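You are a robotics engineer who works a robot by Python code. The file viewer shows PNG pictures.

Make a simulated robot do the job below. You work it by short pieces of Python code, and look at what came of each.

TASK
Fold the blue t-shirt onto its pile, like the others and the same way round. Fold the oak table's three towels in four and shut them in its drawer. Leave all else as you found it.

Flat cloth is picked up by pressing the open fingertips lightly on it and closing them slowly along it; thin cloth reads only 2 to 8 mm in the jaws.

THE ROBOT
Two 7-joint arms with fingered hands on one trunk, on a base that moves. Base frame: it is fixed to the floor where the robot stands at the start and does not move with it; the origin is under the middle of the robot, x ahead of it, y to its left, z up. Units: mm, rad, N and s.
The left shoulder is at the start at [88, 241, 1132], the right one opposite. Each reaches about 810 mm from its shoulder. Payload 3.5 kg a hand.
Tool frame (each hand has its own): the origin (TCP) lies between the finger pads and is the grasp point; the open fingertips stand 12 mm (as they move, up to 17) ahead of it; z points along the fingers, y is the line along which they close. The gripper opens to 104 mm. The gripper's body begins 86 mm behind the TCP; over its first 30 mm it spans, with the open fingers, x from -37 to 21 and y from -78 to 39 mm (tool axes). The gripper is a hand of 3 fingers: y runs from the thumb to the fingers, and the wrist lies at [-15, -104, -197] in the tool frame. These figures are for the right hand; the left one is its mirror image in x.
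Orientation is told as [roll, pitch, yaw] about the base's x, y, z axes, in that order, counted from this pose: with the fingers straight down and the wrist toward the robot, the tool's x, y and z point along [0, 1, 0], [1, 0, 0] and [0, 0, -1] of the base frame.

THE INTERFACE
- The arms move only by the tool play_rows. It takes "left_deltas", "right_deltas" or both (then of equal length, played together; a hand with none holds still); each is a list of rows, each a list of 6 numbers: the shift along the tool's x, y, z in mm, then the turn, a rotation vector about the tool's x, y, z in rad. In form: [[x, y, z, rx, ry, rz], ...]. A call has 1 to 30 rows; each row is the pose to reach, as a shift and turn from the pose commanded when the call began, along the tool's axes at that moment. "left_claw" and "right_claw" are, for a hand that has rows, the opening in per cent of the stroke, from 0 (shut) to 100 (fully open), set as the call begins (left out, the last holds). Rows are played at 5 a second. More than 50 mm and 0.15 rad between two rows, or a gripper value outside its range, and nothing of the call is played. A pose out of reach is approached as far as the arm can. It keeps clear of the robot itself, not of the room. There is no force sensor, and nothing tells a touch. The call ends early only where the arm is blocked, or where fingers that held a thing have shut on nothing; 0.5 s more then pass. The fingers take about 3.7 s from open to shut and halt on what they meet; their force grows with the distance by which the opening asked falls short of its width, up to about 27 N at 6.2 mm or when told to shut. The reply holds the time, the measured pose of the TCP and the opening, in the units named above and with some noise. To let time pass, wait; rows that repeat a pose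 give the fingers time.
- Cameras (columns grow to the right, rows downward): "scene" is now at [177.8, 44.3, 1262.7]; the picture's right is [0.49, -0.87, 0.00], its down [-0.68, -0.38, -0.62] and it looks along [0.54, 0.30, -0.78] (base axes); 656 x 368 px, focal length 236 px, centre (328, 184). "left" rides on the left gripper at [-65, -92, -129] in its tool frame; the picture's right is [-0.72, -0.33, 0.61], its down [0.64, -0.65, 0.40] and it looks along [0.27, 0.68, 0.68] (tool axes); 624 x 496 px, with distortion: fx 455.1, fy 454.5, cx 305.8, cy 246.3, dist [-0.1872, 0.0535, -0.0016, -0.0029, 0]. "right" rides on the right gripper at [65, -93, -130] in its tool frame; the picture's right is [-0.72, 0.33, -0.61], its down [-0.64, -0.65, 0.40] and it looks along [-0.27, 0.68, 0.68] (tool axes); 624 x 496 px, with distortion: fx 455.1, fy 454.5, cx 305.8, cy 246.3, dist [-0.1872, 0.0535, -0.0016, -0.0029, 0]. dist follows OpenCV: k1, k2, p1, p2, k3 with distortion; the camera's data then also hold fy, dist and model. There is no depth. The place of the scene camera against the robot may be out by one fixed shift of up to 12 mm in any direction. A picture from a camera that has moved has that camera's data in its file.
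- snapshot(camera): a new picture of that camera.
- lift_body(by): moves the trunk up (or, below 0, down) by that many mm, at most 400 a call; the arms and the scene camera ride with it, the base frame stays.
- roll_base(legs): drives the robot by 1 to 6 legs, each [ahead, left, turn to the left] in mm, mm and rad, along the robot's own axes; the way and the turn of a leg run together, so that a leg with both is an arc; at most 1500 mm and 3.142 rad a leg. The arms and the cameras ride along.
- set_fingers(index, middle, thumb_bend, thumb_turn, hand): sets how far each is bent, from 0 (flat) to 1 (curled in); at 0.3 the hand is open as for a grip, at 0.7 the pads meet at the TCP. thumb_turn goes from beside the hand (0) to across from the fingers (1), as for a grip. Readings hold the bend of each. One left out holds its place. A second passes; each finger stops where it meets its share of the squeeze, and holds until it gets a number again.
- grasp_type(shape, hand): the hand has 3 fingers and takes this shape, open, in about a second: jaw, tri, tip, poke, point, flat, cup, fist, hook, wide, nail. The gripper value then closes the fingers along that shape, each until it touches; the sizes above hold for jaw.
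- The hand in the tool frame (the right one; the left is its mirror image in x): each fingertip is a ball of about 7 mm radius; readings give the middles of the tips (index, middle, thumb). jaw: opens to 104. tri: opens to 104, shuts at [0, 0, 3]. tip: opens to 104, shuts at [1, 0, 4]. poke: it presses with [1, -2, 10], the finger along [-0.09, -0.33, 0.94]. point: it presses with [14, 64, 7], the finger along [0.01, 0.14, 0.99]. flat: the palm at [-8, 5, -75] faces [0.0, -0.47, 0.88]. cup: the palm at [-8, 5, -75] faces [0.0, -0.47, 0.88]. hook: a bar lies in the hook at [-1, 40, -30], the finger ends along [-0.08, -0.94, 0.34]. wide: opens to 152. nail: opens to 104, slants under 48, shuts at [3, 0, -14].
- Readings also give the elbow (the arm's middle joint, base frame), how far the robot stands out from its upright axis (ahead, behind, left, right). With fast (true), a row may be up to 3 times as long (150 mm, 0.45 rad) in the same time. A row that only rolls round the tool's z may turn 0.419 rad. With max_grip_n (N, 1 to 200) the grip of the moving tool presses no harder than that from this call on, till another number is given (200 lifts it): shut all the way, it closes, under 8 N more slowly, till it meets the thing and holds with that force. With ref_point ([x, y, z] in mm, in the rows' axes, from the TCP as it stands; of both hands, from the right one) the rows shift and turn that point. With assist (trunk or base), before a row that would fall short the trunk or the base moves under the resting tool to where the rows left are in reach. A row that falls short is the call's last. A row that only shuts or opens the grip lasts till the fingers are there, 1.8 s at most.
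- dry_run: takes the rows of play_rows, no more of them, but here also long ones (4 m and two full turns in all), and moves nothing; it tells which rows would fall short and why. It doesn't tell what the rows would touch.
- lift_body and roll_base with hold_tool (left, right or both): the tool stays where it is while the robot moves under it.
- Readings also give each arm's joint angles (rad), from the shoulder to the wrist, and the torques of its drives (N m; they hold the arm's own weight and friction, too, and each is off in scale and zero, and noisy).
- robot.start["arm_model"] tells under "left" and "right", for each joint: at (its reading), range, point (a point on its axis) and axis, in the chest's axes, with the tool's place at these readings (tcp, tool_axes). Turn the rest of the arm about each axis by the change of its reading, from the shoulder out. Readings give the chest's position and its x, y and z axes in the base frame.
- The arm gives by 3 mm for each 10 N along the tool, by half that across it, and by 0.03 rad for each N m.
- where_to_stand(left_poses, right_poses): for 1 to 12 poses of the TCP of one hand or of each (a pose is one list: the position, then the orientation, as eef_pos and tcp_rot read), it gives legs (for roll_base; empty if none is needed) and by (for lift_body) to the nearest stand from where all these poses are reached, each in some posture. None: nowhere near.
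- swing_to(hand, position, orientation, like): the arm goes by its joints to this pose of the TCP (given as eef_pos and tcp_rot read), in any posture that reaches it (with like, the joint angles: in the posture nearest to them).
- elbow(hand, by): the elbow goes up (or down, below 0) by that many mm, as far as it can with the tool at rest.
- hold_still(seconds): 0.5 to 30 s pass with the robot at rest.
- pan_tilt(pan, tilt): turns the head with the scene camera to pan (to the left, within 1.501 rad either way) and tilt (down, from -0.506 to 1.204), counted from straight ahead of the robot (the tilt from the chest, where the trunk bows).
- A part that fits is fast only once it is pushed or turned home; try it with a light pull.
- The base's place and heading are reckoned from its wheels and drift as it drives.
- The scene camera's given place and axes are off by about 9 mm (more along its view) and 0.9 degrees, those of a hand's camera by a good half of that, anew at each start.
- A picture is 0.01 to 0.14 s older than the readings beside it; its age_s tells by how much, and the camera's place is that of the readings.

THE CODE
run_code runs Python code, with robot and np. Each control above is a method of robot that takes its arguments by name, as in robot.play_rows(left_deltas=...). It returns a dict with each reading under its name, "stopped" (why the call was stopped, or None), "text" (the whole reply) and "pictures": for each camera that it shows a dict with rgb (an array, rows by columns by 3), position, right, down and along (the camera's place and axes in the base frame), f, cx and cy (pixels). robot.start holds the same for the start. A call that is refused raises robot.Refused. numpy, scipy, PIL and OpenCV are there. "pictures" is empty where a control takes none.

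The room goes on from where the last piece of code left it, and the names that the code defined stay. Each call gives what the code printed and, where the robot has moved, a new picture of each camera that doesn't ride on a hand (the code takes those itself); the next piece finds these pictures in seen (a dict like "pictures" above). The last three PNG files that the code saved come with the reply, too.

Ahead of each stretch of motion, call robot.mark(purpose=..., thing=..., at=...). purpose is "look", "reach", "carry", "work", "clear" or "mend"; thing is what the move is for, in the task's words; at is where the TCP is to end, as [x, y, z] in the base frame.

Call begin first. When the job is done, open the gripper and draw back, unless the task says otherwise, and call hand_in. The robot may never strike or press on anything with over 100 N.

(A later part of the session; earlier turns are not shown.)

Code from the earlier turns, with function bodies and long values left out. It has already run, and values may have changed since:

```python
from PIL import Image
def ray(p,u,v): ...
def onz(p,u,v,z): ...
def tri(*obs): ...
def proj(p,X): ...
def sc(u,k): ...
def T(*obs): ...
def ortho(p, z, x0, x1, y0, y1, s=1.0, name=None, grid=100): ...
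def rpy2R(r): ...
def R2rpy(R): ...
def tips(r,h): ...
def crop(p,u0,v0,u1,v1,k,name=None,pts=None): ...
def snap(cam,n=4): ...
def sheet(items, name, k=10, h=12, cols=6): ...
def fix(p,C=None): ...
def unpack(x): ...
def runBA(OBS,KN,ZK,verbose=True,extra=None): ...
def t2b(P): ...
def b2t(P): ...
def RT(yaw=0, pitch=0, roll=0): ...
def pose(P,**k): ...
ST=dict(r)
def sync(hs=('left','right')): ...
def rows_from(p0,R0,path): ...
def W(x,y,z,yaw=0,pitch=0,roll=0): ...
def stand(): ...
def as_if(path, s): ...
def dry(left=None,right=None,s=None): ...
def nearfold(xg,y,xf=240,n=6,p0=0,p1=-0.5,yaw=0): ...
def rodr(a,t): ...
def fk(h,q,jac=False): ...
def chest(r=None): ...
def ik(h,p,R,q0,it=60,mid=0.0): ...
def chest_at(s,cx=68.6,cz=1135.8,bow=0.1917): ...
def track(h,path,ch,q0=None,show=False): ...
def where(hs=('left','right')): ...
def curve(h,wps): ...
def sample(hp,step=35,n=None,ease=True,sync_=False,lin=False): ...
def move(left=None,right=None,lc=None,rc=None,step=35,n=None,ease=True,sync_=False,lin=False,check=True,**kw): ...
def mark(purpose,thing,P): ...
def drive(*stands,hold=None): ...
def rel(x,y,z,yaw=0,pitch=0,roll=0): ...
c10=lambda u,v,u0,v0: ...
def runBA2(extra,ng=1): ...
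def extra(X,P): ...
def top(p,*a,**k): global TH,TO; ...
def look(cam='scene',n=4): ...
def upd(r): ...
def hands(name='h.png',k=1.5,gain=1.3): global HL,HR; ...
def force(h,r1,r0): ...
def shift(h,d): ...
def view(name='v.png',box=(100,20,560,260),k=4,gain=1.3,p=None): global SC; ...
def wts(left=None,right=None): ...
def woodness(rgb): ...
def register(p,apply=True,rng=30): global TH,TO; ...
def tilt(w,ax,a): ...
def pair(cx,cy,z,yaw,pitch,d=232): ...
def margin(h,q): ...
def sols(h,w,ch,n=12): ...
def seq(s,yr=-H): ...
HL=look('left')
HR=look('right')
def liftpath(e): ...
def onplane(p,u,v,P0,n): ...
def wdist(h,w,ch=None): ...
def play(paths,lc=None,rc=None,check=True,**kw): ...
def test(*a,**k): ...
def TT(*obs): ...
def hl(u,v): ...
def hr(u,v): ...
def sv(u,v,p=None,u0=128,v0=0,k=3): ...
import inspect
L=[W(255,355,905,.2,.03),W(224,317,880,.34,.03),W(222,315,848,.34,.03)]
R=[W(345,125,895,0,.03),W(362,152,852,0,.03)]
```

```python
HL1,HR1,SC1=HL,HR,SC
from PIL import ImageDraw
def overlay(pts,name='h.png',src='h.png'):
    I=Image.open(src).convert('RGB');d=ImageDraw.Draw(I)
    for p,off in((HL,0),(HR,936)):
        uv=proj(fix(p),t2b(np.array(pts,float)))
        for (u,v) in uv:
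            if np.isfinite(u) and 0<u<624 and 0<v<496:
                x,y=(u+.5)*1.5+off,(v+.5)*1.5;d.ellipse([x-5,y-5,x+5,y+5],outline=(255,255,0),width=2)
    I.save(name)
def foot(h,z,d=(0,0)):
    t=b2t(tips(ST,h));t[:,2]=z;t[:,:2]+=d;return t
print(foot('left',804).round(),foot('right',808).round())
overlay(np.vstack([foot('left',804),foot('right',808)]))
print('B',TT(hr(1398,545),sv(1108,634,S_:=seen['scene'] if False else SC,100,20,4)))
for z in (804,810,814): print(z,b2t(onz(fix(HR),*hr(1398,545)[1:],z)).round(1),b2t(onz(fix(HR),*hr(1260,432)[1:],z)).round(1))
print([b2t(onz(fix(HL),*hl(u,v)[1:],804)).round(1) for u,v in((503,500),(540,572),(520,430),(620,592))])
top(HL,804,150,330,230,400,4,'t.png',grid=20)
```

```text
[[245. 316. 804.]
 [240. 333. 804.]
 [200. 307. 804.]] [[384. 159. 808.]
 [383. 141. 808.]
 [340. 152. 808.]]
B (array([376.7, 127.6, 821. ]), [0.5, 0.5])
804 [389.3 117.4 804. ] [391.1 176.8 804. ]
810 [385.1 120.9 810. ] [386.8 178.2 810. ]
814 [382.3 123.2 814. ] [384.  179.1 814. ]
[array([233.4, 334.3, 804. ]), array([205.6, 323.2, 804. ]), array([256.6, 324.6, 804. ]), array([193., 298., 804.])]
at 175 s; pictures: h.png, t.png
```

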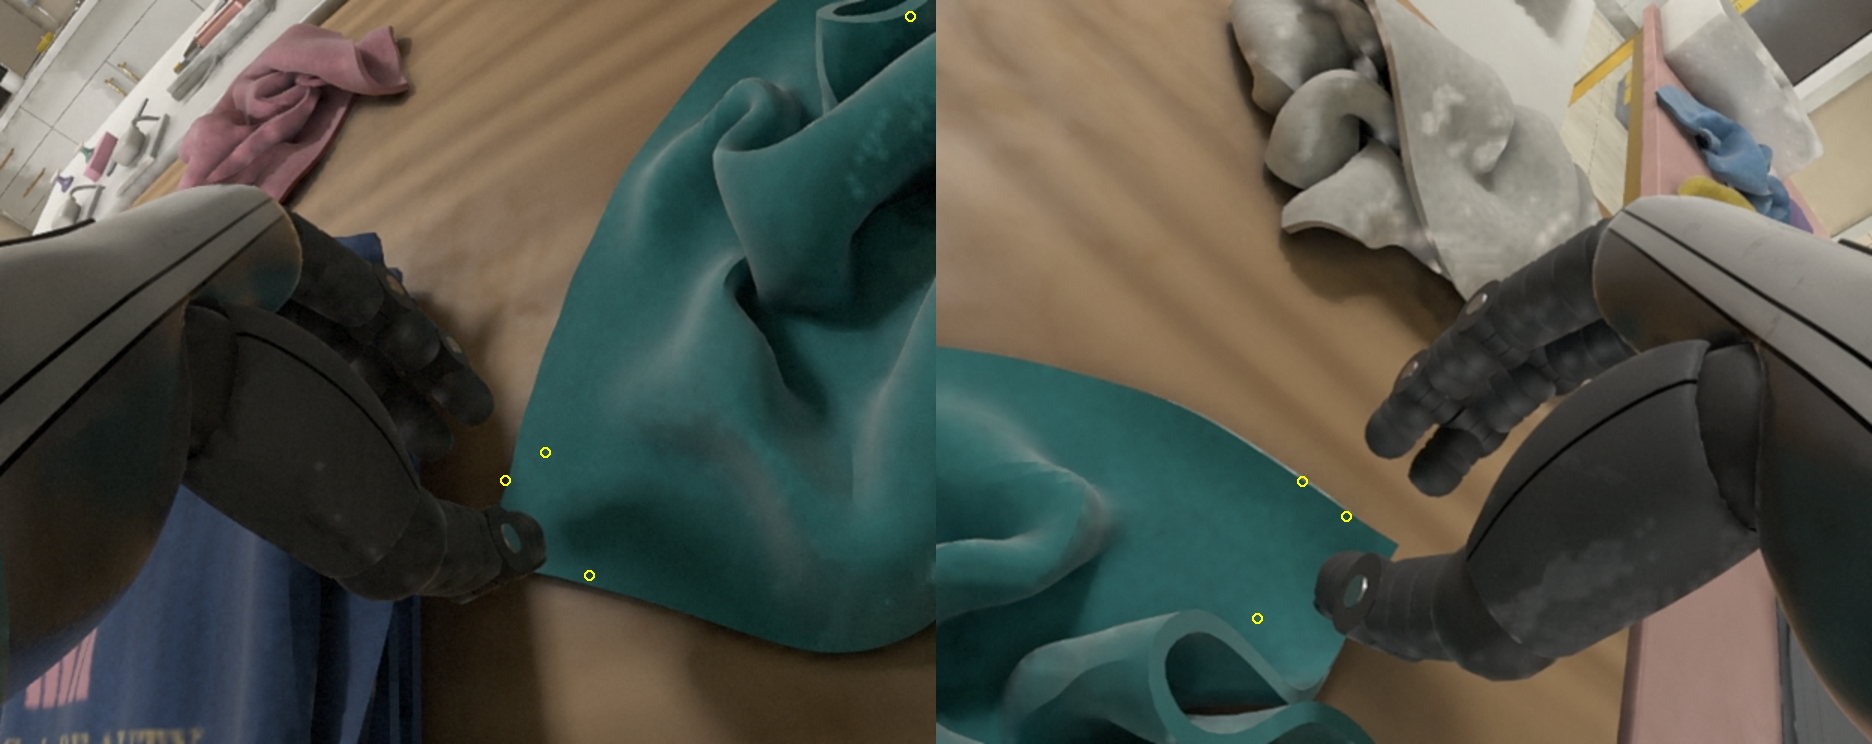

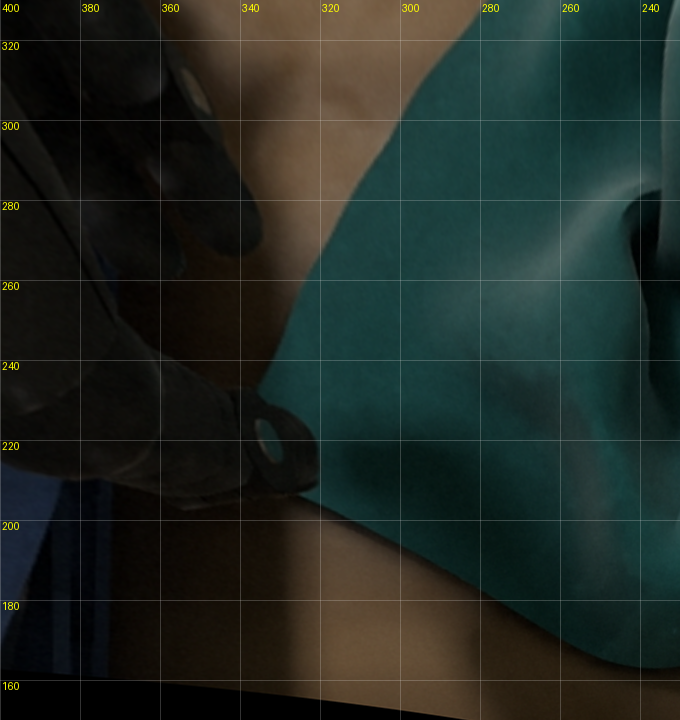

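```python
B0=dict(ST)
move(left=[W(224,312,822,.34,.03),W(224,312,812,.34,.03)],right=[W(358,152,824,0,.03),W(358,152,812,0,.03)],n=4)
where();print(force('left',ST,B0).round(1),force('right',ST,B0).round(1));hands()
```

```text
left tcp [224.2 311.7 814.6] err [ 0.2 -0.3  2.6] rot err [-0.001 -0.     0.   ] gap 30.8 tipz [811.2 811.5 810.9] q [ 1.55  0.32 -1.84  2.15  0.68 -1.82  2.2 ]
right tcp [358.3 151.7 814.4] err [ 0.3 -0.3  2.4] rot err [-0.003  0.005  0.   ] gap 30.8 tipz [811.6 811.3 809.7] q [ 1.27  0.53 -1.37  1.82  0.5  -1.4   1.28]
[ 0.  -1.1 -6.1] [ 0.8  1.6 -5.3]
at 177 s; pictures: scene, h.png
```

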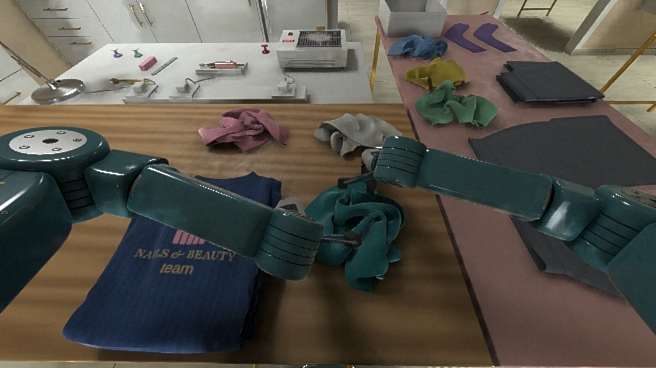

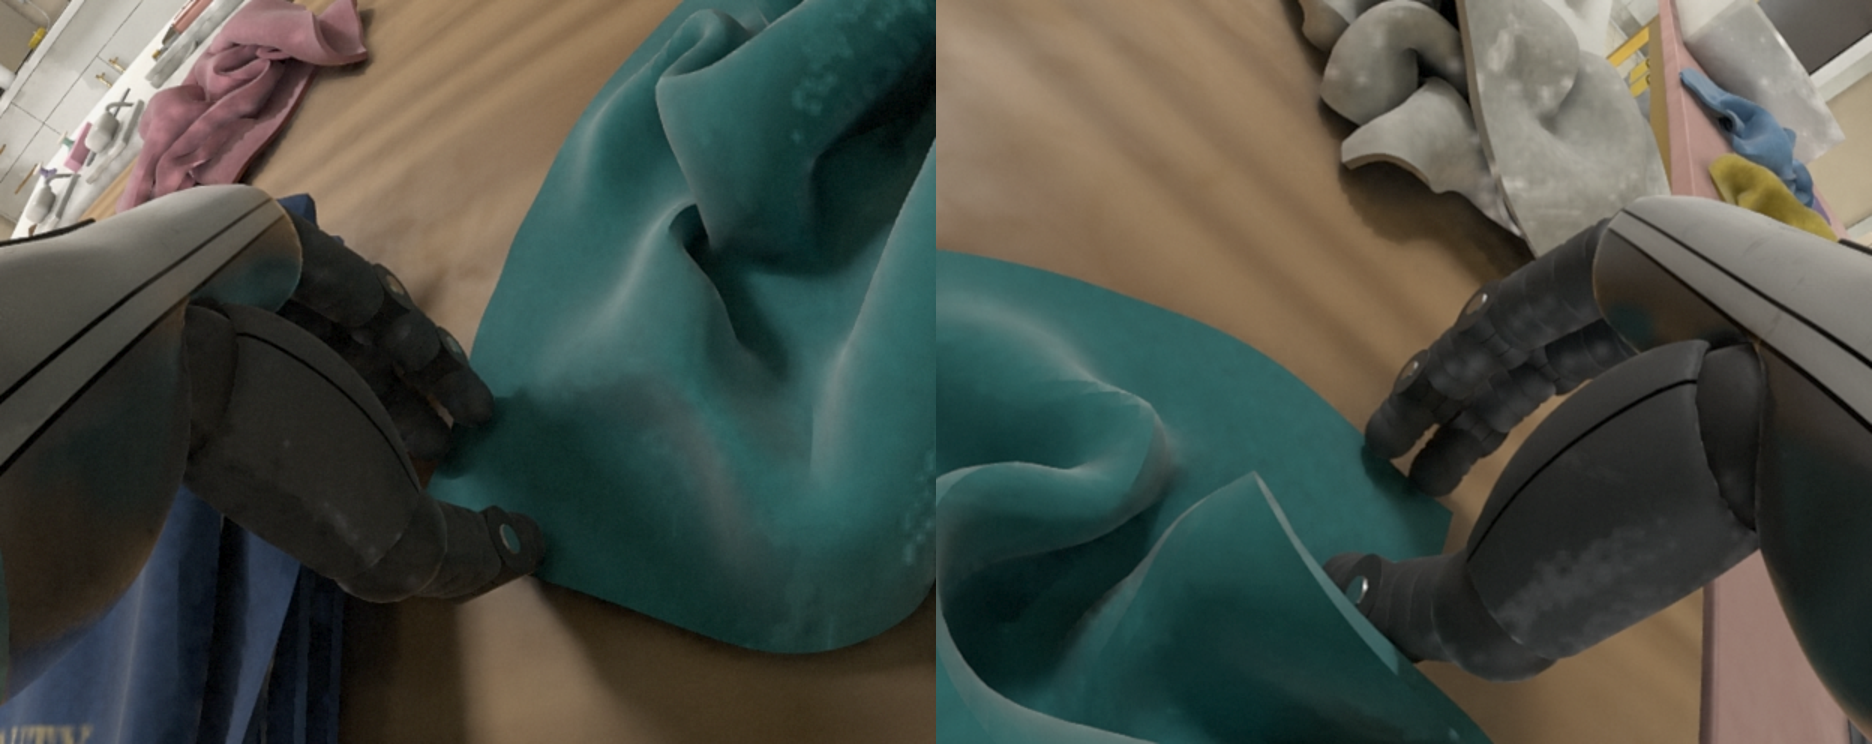

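```python
move(left=[W(224,312,811.5,.34,.03)],right=[W(346,152,811.5,0,.03)],lc=0,rc=0,n=8,ease=False)
where()
mark('work','teal towel',[300,290,1130])
move(left=[W(226,310,860,.25,.03)],right=[W(340,150,860,0,.03)],n=4)
where();hands()
```

```text
left tcp [224.2 311.4 814.2] err [ 0.2 -0.6  2.7] rot err [-0.001 -0.     0.002] gap 0.0 tipz [811.2 811.6 810.9] q [ 1.55  0.31 -1.84  2.14  0.68 -1.82  2.2 ]
right tcp [346.7 152.4 815.2] err [0.7 0.4 3.7] rot err [-0.005  0.005 -0.001] gap 0.0 tipz [811.5 810.7 812.2] q [ 1.25  0.54 -1.37  1.87  0.49 -1.43  1.31]
left tcp [225.7 309.6 860.4] err [-0.3 -0.4  0.4] rot err [-0.003 -0.     0.003] gap 0.0 tipz [856.1 857.9 858.8] q [ 1.65  0.35 -1.76  2.23  0.77 -1.82  2.11]
right tcp [340.  149.9 860.4] err [ 0.  -0.1  0.4] rot err [-0.001  0.005  0.   ] gap 0.0 tipz [856.7 855.2 857.3] q [ 1.33  0.56 -1.33  1.96  0.58 -1.53  1.3 ]
at 181 s; pictures: scene, h.png
```

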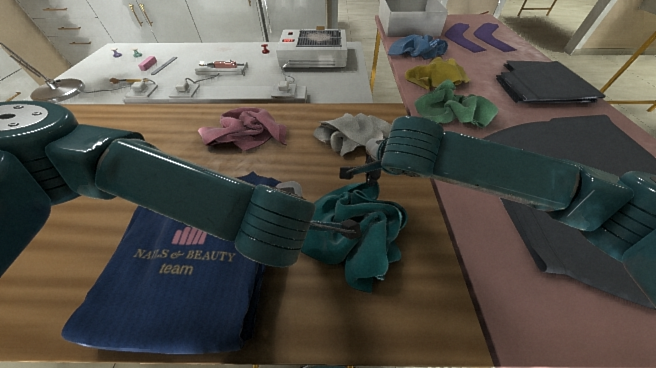

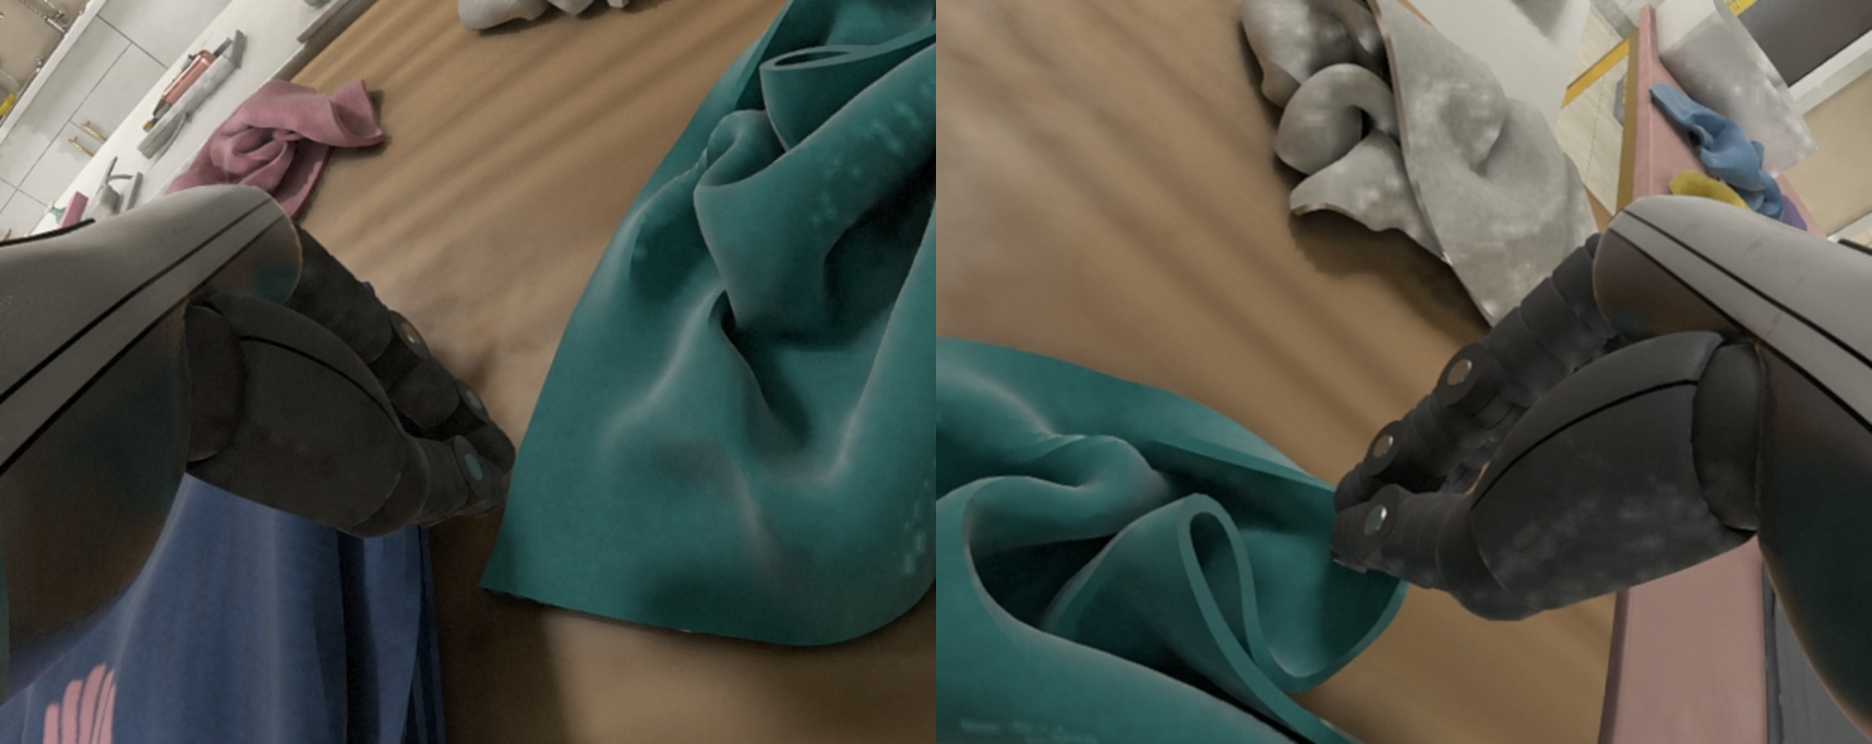

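```python
print([b2t(onz(fix(HL),*hl(u,v)[1:],804)).round(1) for u,v in((482,588),(505,520),(520,430),(560,603),(680,630))])
top(HL,804,140,340,200,400,4,'t.png',grid=20,gain=1.5)
crop(HR,200,230,380,480,5,'c.png')
```

```text
[array([217.6, 349.6, 804. ]), array([238.2, 335.8, 804. ]), array([269.7, 322.6, 804. ]), array([202.9, 321.1, 804. ]), array([182.6, 285.6, 804. ])]
at 181 s; pictures: t.png, c.png
```

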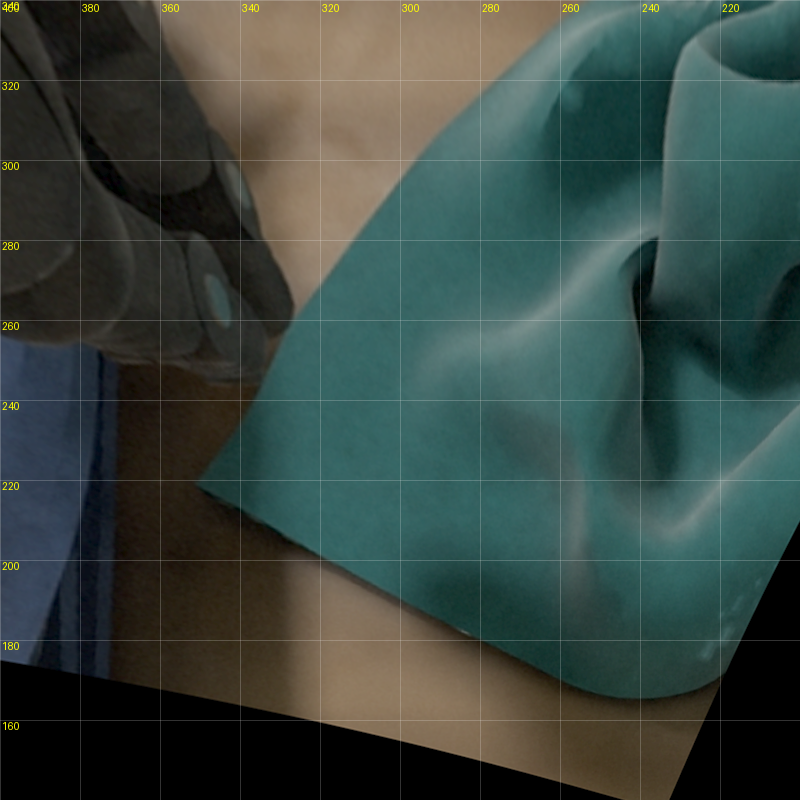

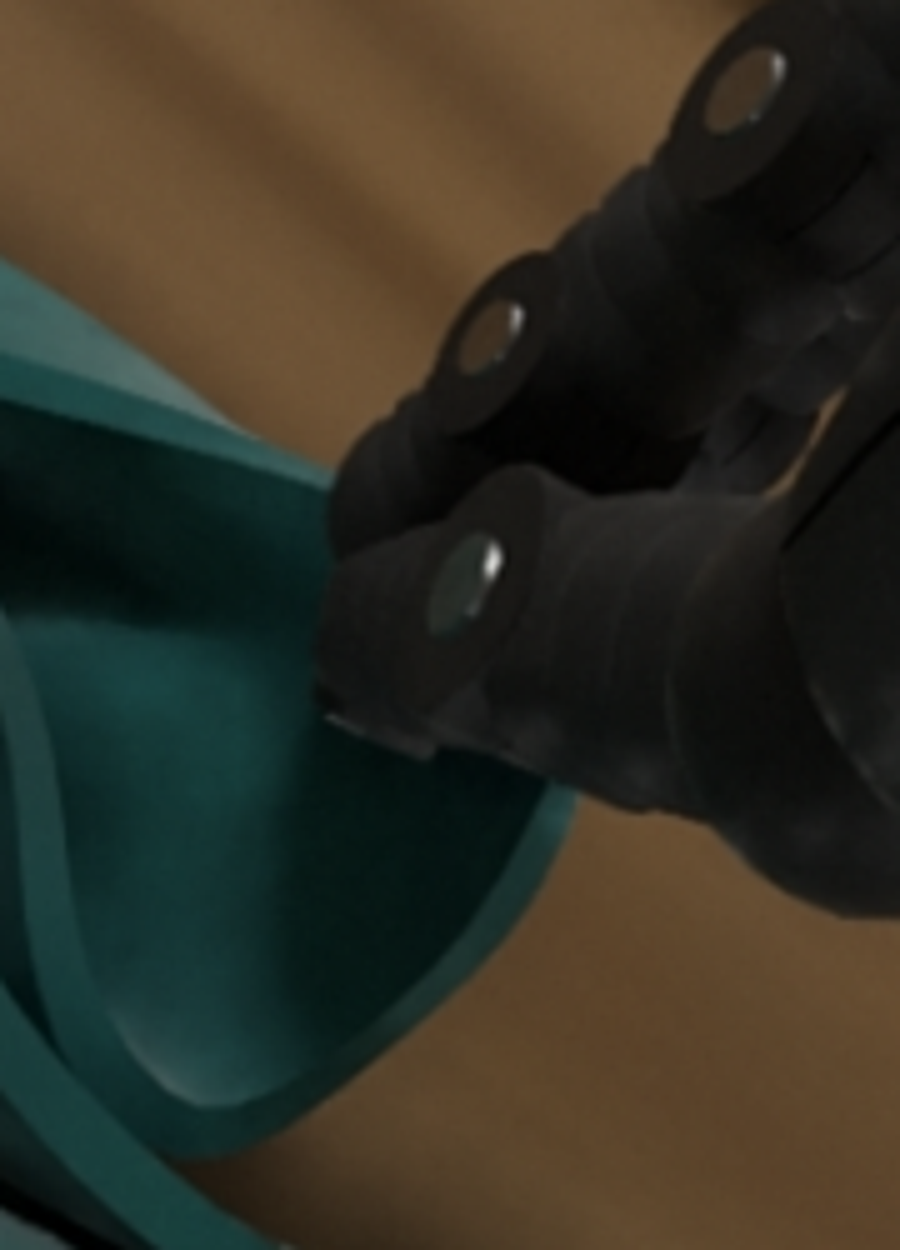

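```python
mark('mend','teal towel',[225,317,811])
move(left=[W(225,317,850,-.4,.08)],lc=42,n=7)
B0=dict(ST)
move(left=[W(225,317,810.5,-.4,.08)],n=4)
where();print(force('left',ST,B0).round(1));hands()
```

```text
left tcp [225.2 316.1 814.4] err [ 0.2 -0.9  3.9] rot err [ 0.002 -0.002 -0.002] gap 44.5 tipz [813.2 813.2 808.8] q [ 1.64  0.61 -1.98  2.3   0.41 -1.23  1.61]
right tcp [339.5 149.9 860.4] err [-0.5 -0.1  0.4] rot err [-0.001  0.003  0.   ] gap 0.0 tipz [856.7 855.2 857.3] q [ 1.33  0.56 -1.33  1.96  0.58 -1.52  1.3 ]
[ 0.5 -1.9 -7.2]
at 184 s; pictures: scene, h.png
```

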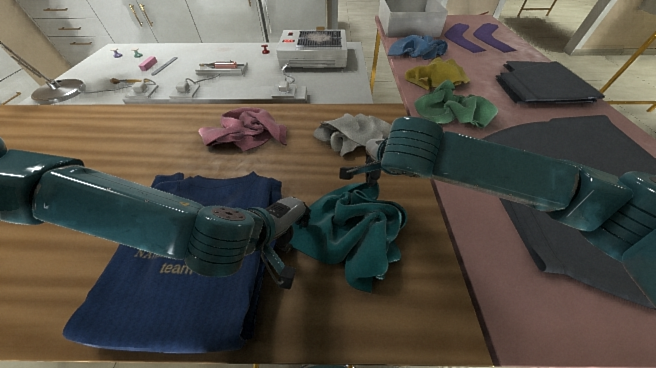

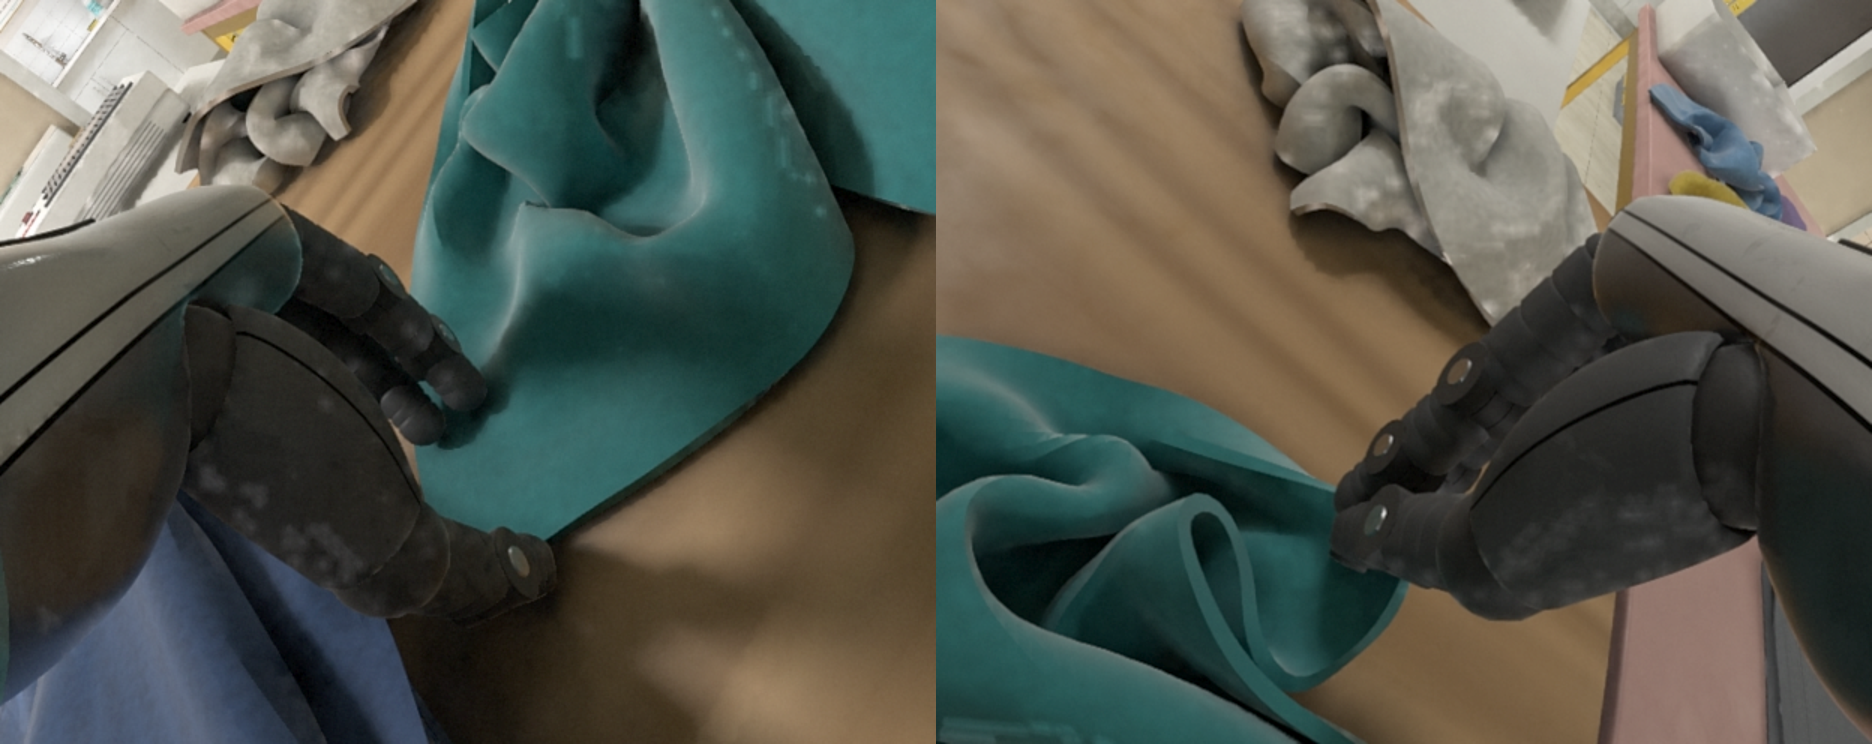

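```python
move(left=[W(240,310.5,811,-.4,.05)],lc=0,n=9,ease=False)
where();hands();crop(HL,200,200,420,440,4,'c.png')
```

```text
left tcp [240.9 309.3 814.2] err [ 0.9 -1.2  3.2] rot err [-0.006  0.002 -0.003] gap 11.3 tipz [810.6 810.4 809.2] q [ 1.66  0.58 -1.95  2.23  0.48 -1.19  1.57]
right tcp [340.  149.8 860. ] err [-0.  -0.2  0. ] rot err [-0.001  0.003  0.   ] gap 0.0 tipz [856.3 854.8 856.9] q [ 1.33  0.56 -1.33  1.96  0.58 -1.52  1.3 ]
at 186 s; pictures: scene, h.png, c.png
```

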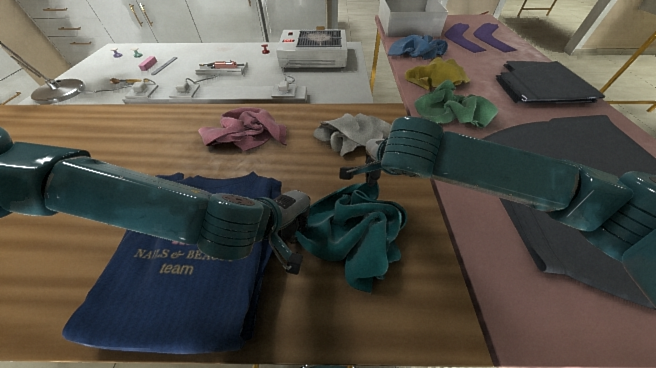

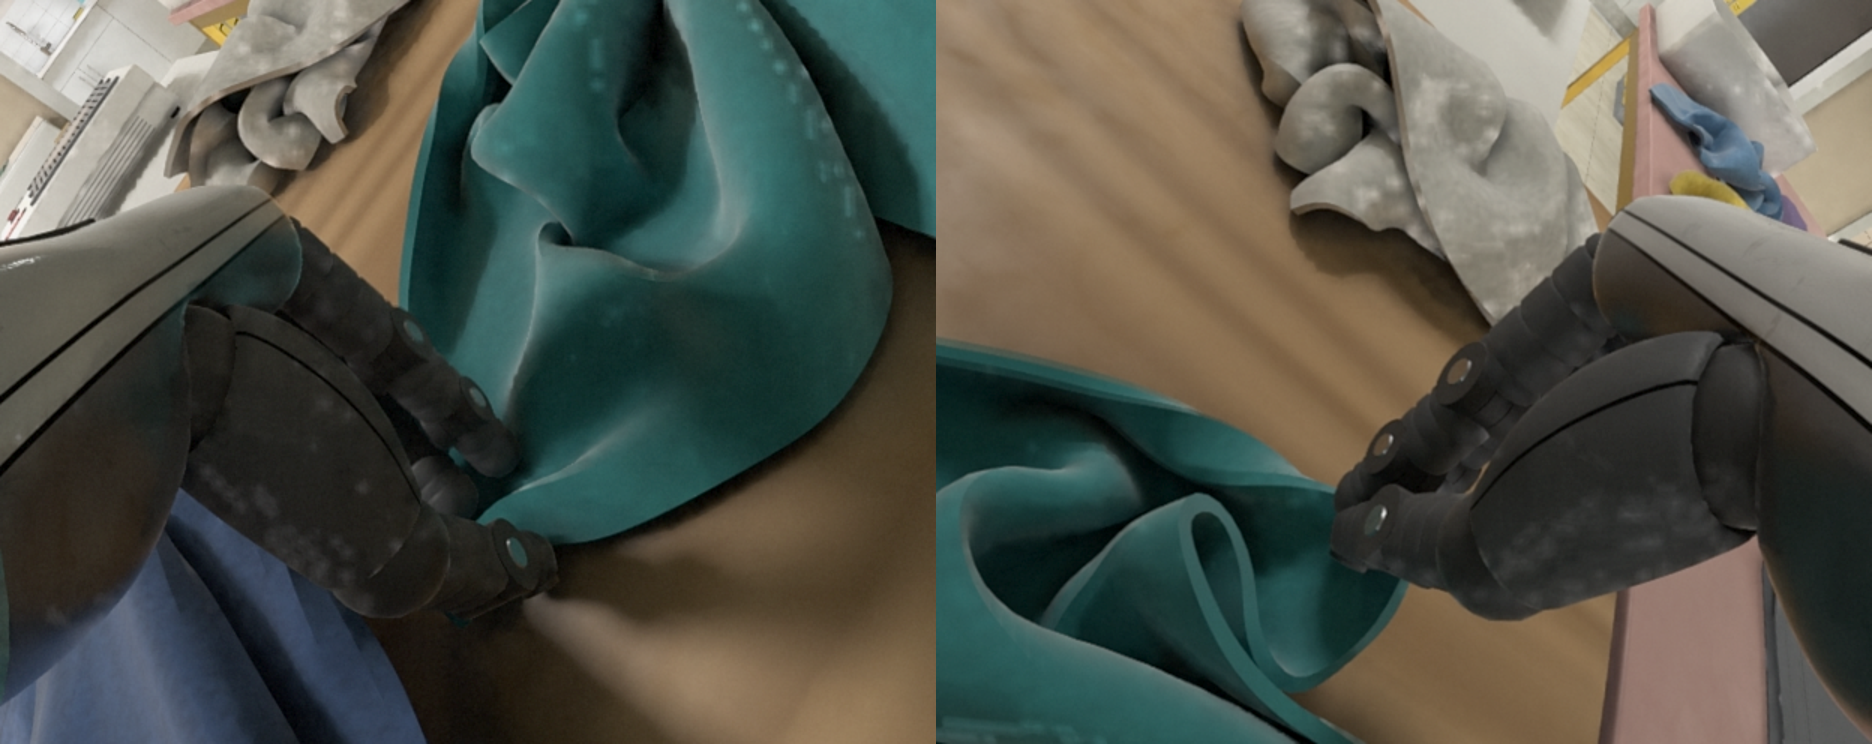

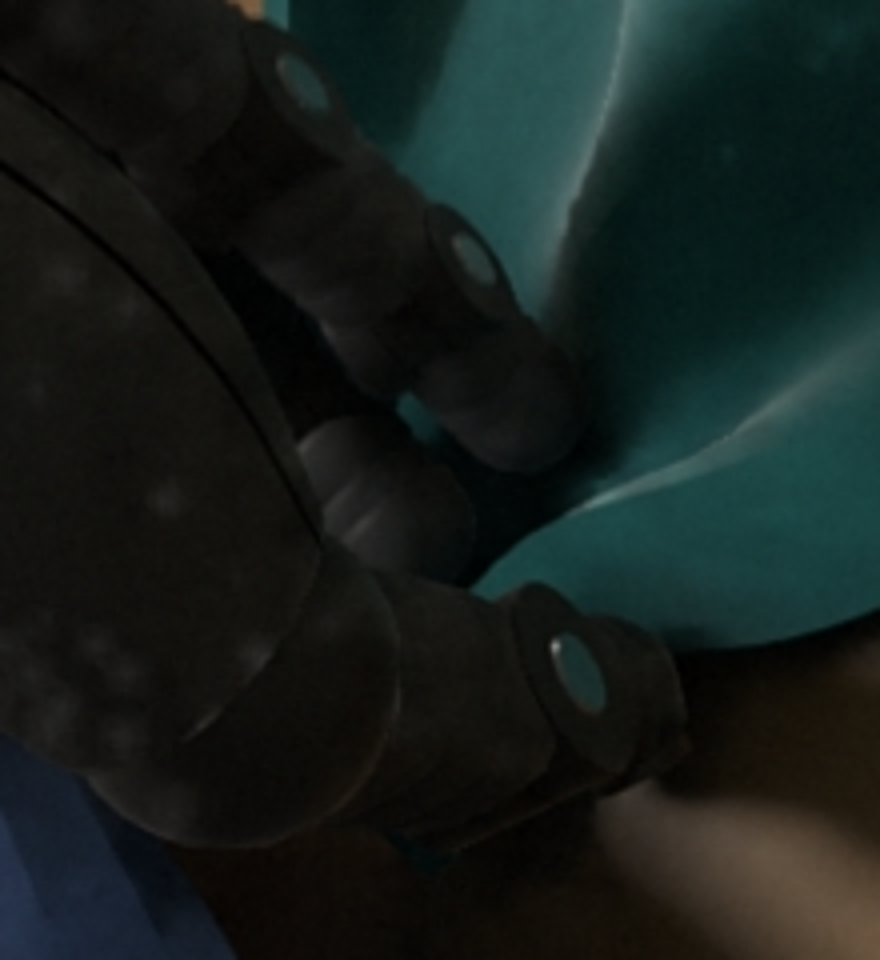

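```python
print(np.round(ST['left_fingertips'],1),np.round(ST['right_fingertips'],1))
mark('work','teal towel',[300,290,1130])
play({'left':[W(240,310.5,z,-.4,.05) for z in (813,814,815,816,819,826,838,852)]},lc=0)
where();print(np.round(ST['left_fingertips'],1));hands()
```

```text
[[ -5.8   3.5   3.8]
 [ 10.6  -0.3   3.8]
 [ -0.1 -29.9   3.3]] [[ 5.9 -0.9  3.7]
 [-8.2  3.4  5.3]
 [ 2.3 -7.1  2.9]]
left tcp [239.4 310.6 852.1] err [-0.6  0.1  0.1] rot err [-0.001  0.    -0.005] gap 0.0 tipz [849.7 848.6 849. ] q [ 1.75  0.6  -1.91  2.29  0.61 -1.22  1.54]
right tcp [340.  149.8 860. ] err [-0.  -0.2  0. ] rot err [-0.001  0.003  0.   ] gap 0.0 tipz [856.3 854.8 856.9] q [ 1.33  0.56 -1.33  1.96  0.58 -1.52  1.3 ]
[[ -5.9  -2.1   2.3]
 [  9.8  -2.8   3.4]
 [ -0.8 -18.3   2.2]]
at 188 s; pictures: scene, h.png
```

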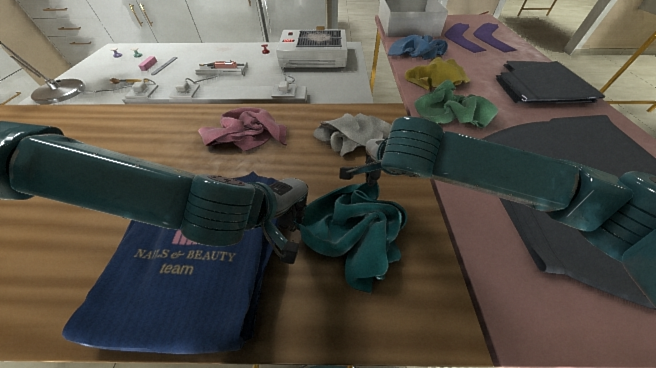

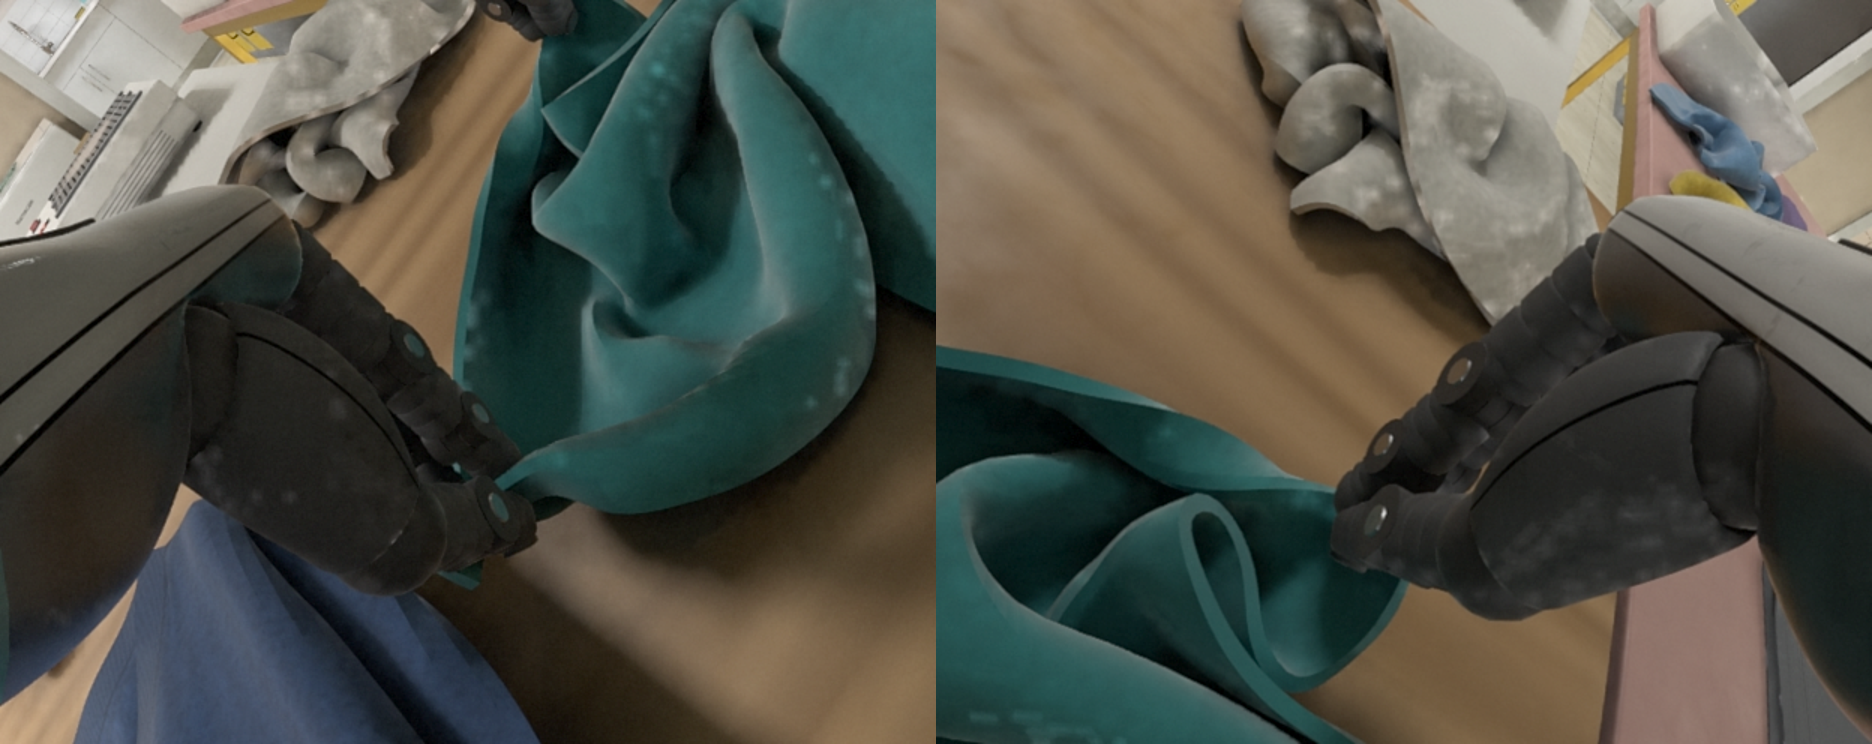

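```python
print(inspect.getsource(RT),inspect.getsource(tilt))
print([ (j['range']) for j in robot.start['arm_model']['left']['joints']] if 'joints' in robot.start['arm_model']['left'] else robot.start['arm_model']['left'])
for zz in (1150,1250):
  for pl,pr in ((0,0),(.4,.3),(.6,.6)):
    L=[W(275,305,950,-.85,pl*.4),W(330,285,zz,-1.46,pl)];R=[W(338,110,955,0,pr*.4),W(330,63,zz,0,pr)]
    print(zz,pl,pr,test(left=L,right=R))
```

```text
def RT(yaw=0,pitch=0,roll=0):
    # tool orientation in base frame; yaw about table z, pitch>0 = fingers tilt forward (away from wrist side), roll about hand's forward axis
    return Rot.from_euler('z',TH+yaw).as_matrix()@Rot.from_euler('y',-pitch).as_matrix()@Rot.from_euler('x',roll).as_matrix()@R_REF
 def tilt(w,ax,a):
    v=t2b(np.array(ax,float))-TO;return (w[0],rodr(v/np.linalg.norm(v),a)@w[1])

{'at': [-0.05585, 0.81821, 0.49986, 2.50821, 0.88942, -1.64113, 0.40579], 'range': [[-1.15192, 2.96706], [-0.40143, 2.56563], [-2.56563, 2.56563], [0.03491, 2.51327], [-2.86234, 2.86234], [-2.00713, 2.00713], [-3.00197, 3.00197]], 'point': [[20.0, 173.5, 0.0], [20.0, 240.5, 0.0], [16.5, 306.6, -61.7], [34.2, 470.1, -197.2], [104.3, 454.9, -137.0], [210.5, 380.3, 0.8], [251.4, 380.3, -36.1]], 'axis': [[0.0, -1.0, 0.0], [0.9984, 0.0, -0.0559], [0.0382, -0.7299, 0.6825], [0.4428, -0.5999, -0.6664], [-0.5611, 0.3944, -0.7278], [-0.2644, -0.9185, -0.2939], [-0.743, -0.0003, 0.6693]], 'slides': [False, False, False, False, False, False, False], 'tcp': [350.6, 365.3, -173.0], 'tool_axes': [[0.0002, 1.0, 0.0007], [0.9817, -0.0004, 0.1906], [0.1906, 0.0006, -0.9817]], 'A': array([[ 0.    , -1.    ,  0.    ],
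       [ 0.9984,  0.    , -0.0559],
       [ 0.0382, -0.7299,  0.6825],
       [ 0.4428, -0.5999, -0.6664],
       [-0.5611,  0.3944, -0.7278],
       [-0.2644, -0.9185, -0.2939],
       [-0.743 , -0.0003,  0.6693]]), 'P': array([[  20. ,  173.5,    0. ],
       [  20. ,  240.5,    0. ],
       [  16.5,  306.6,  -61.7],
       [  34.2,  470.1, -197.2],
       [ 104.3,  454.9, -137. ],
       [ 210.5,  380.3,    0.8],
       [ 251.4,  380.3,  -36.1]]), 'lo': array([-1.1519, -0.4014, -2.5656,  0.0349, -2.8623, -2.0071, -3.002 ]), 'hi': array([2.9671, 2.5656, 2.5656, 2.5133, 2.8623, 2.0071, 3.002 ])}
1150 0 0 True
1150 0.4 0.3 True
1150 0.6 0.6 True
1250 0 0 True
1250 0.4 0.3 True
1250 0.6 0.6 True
at 188 s; pictures: scene
```

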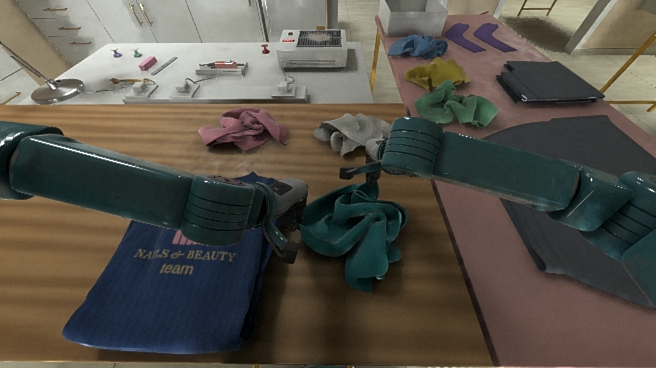

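```python
mark('work','teal towel',[330,285,1150])
L=[W(275,305,950,-.85,.15),W(330,285,1150,-1.46,.35)];R=[W(338,112,955,0,.05),W(330,66,1150,0,.1)]
move(left=L,right=R,step=32,sync_=True)
where();view(box=(170,0,530,260),k=4);hands()
```

```text
left tcp [ 329.8  285.2 1150.6] err [-0.2  0.2  0.6] rot err [ 0.001 -0.003  0.   ] gap 0.0 tipz [1147.6 1147.  1142.7] q [ 2.05  0.61 -1.44  1.45  2.33 -1.04 -0.63]
right tcp [ 330.3   65.5 1150.7] err [ 0.3 -0.5  0.7] rot err [-0.003  0.002 -0.001] gap 0.0 tipz [1146.9 1145.8 1147.1] q [ 1.96  0.74 -1.09  1.92  1.22 -1.78  1.05]
at 193 s; pictures: scene, v.png, h.png
```

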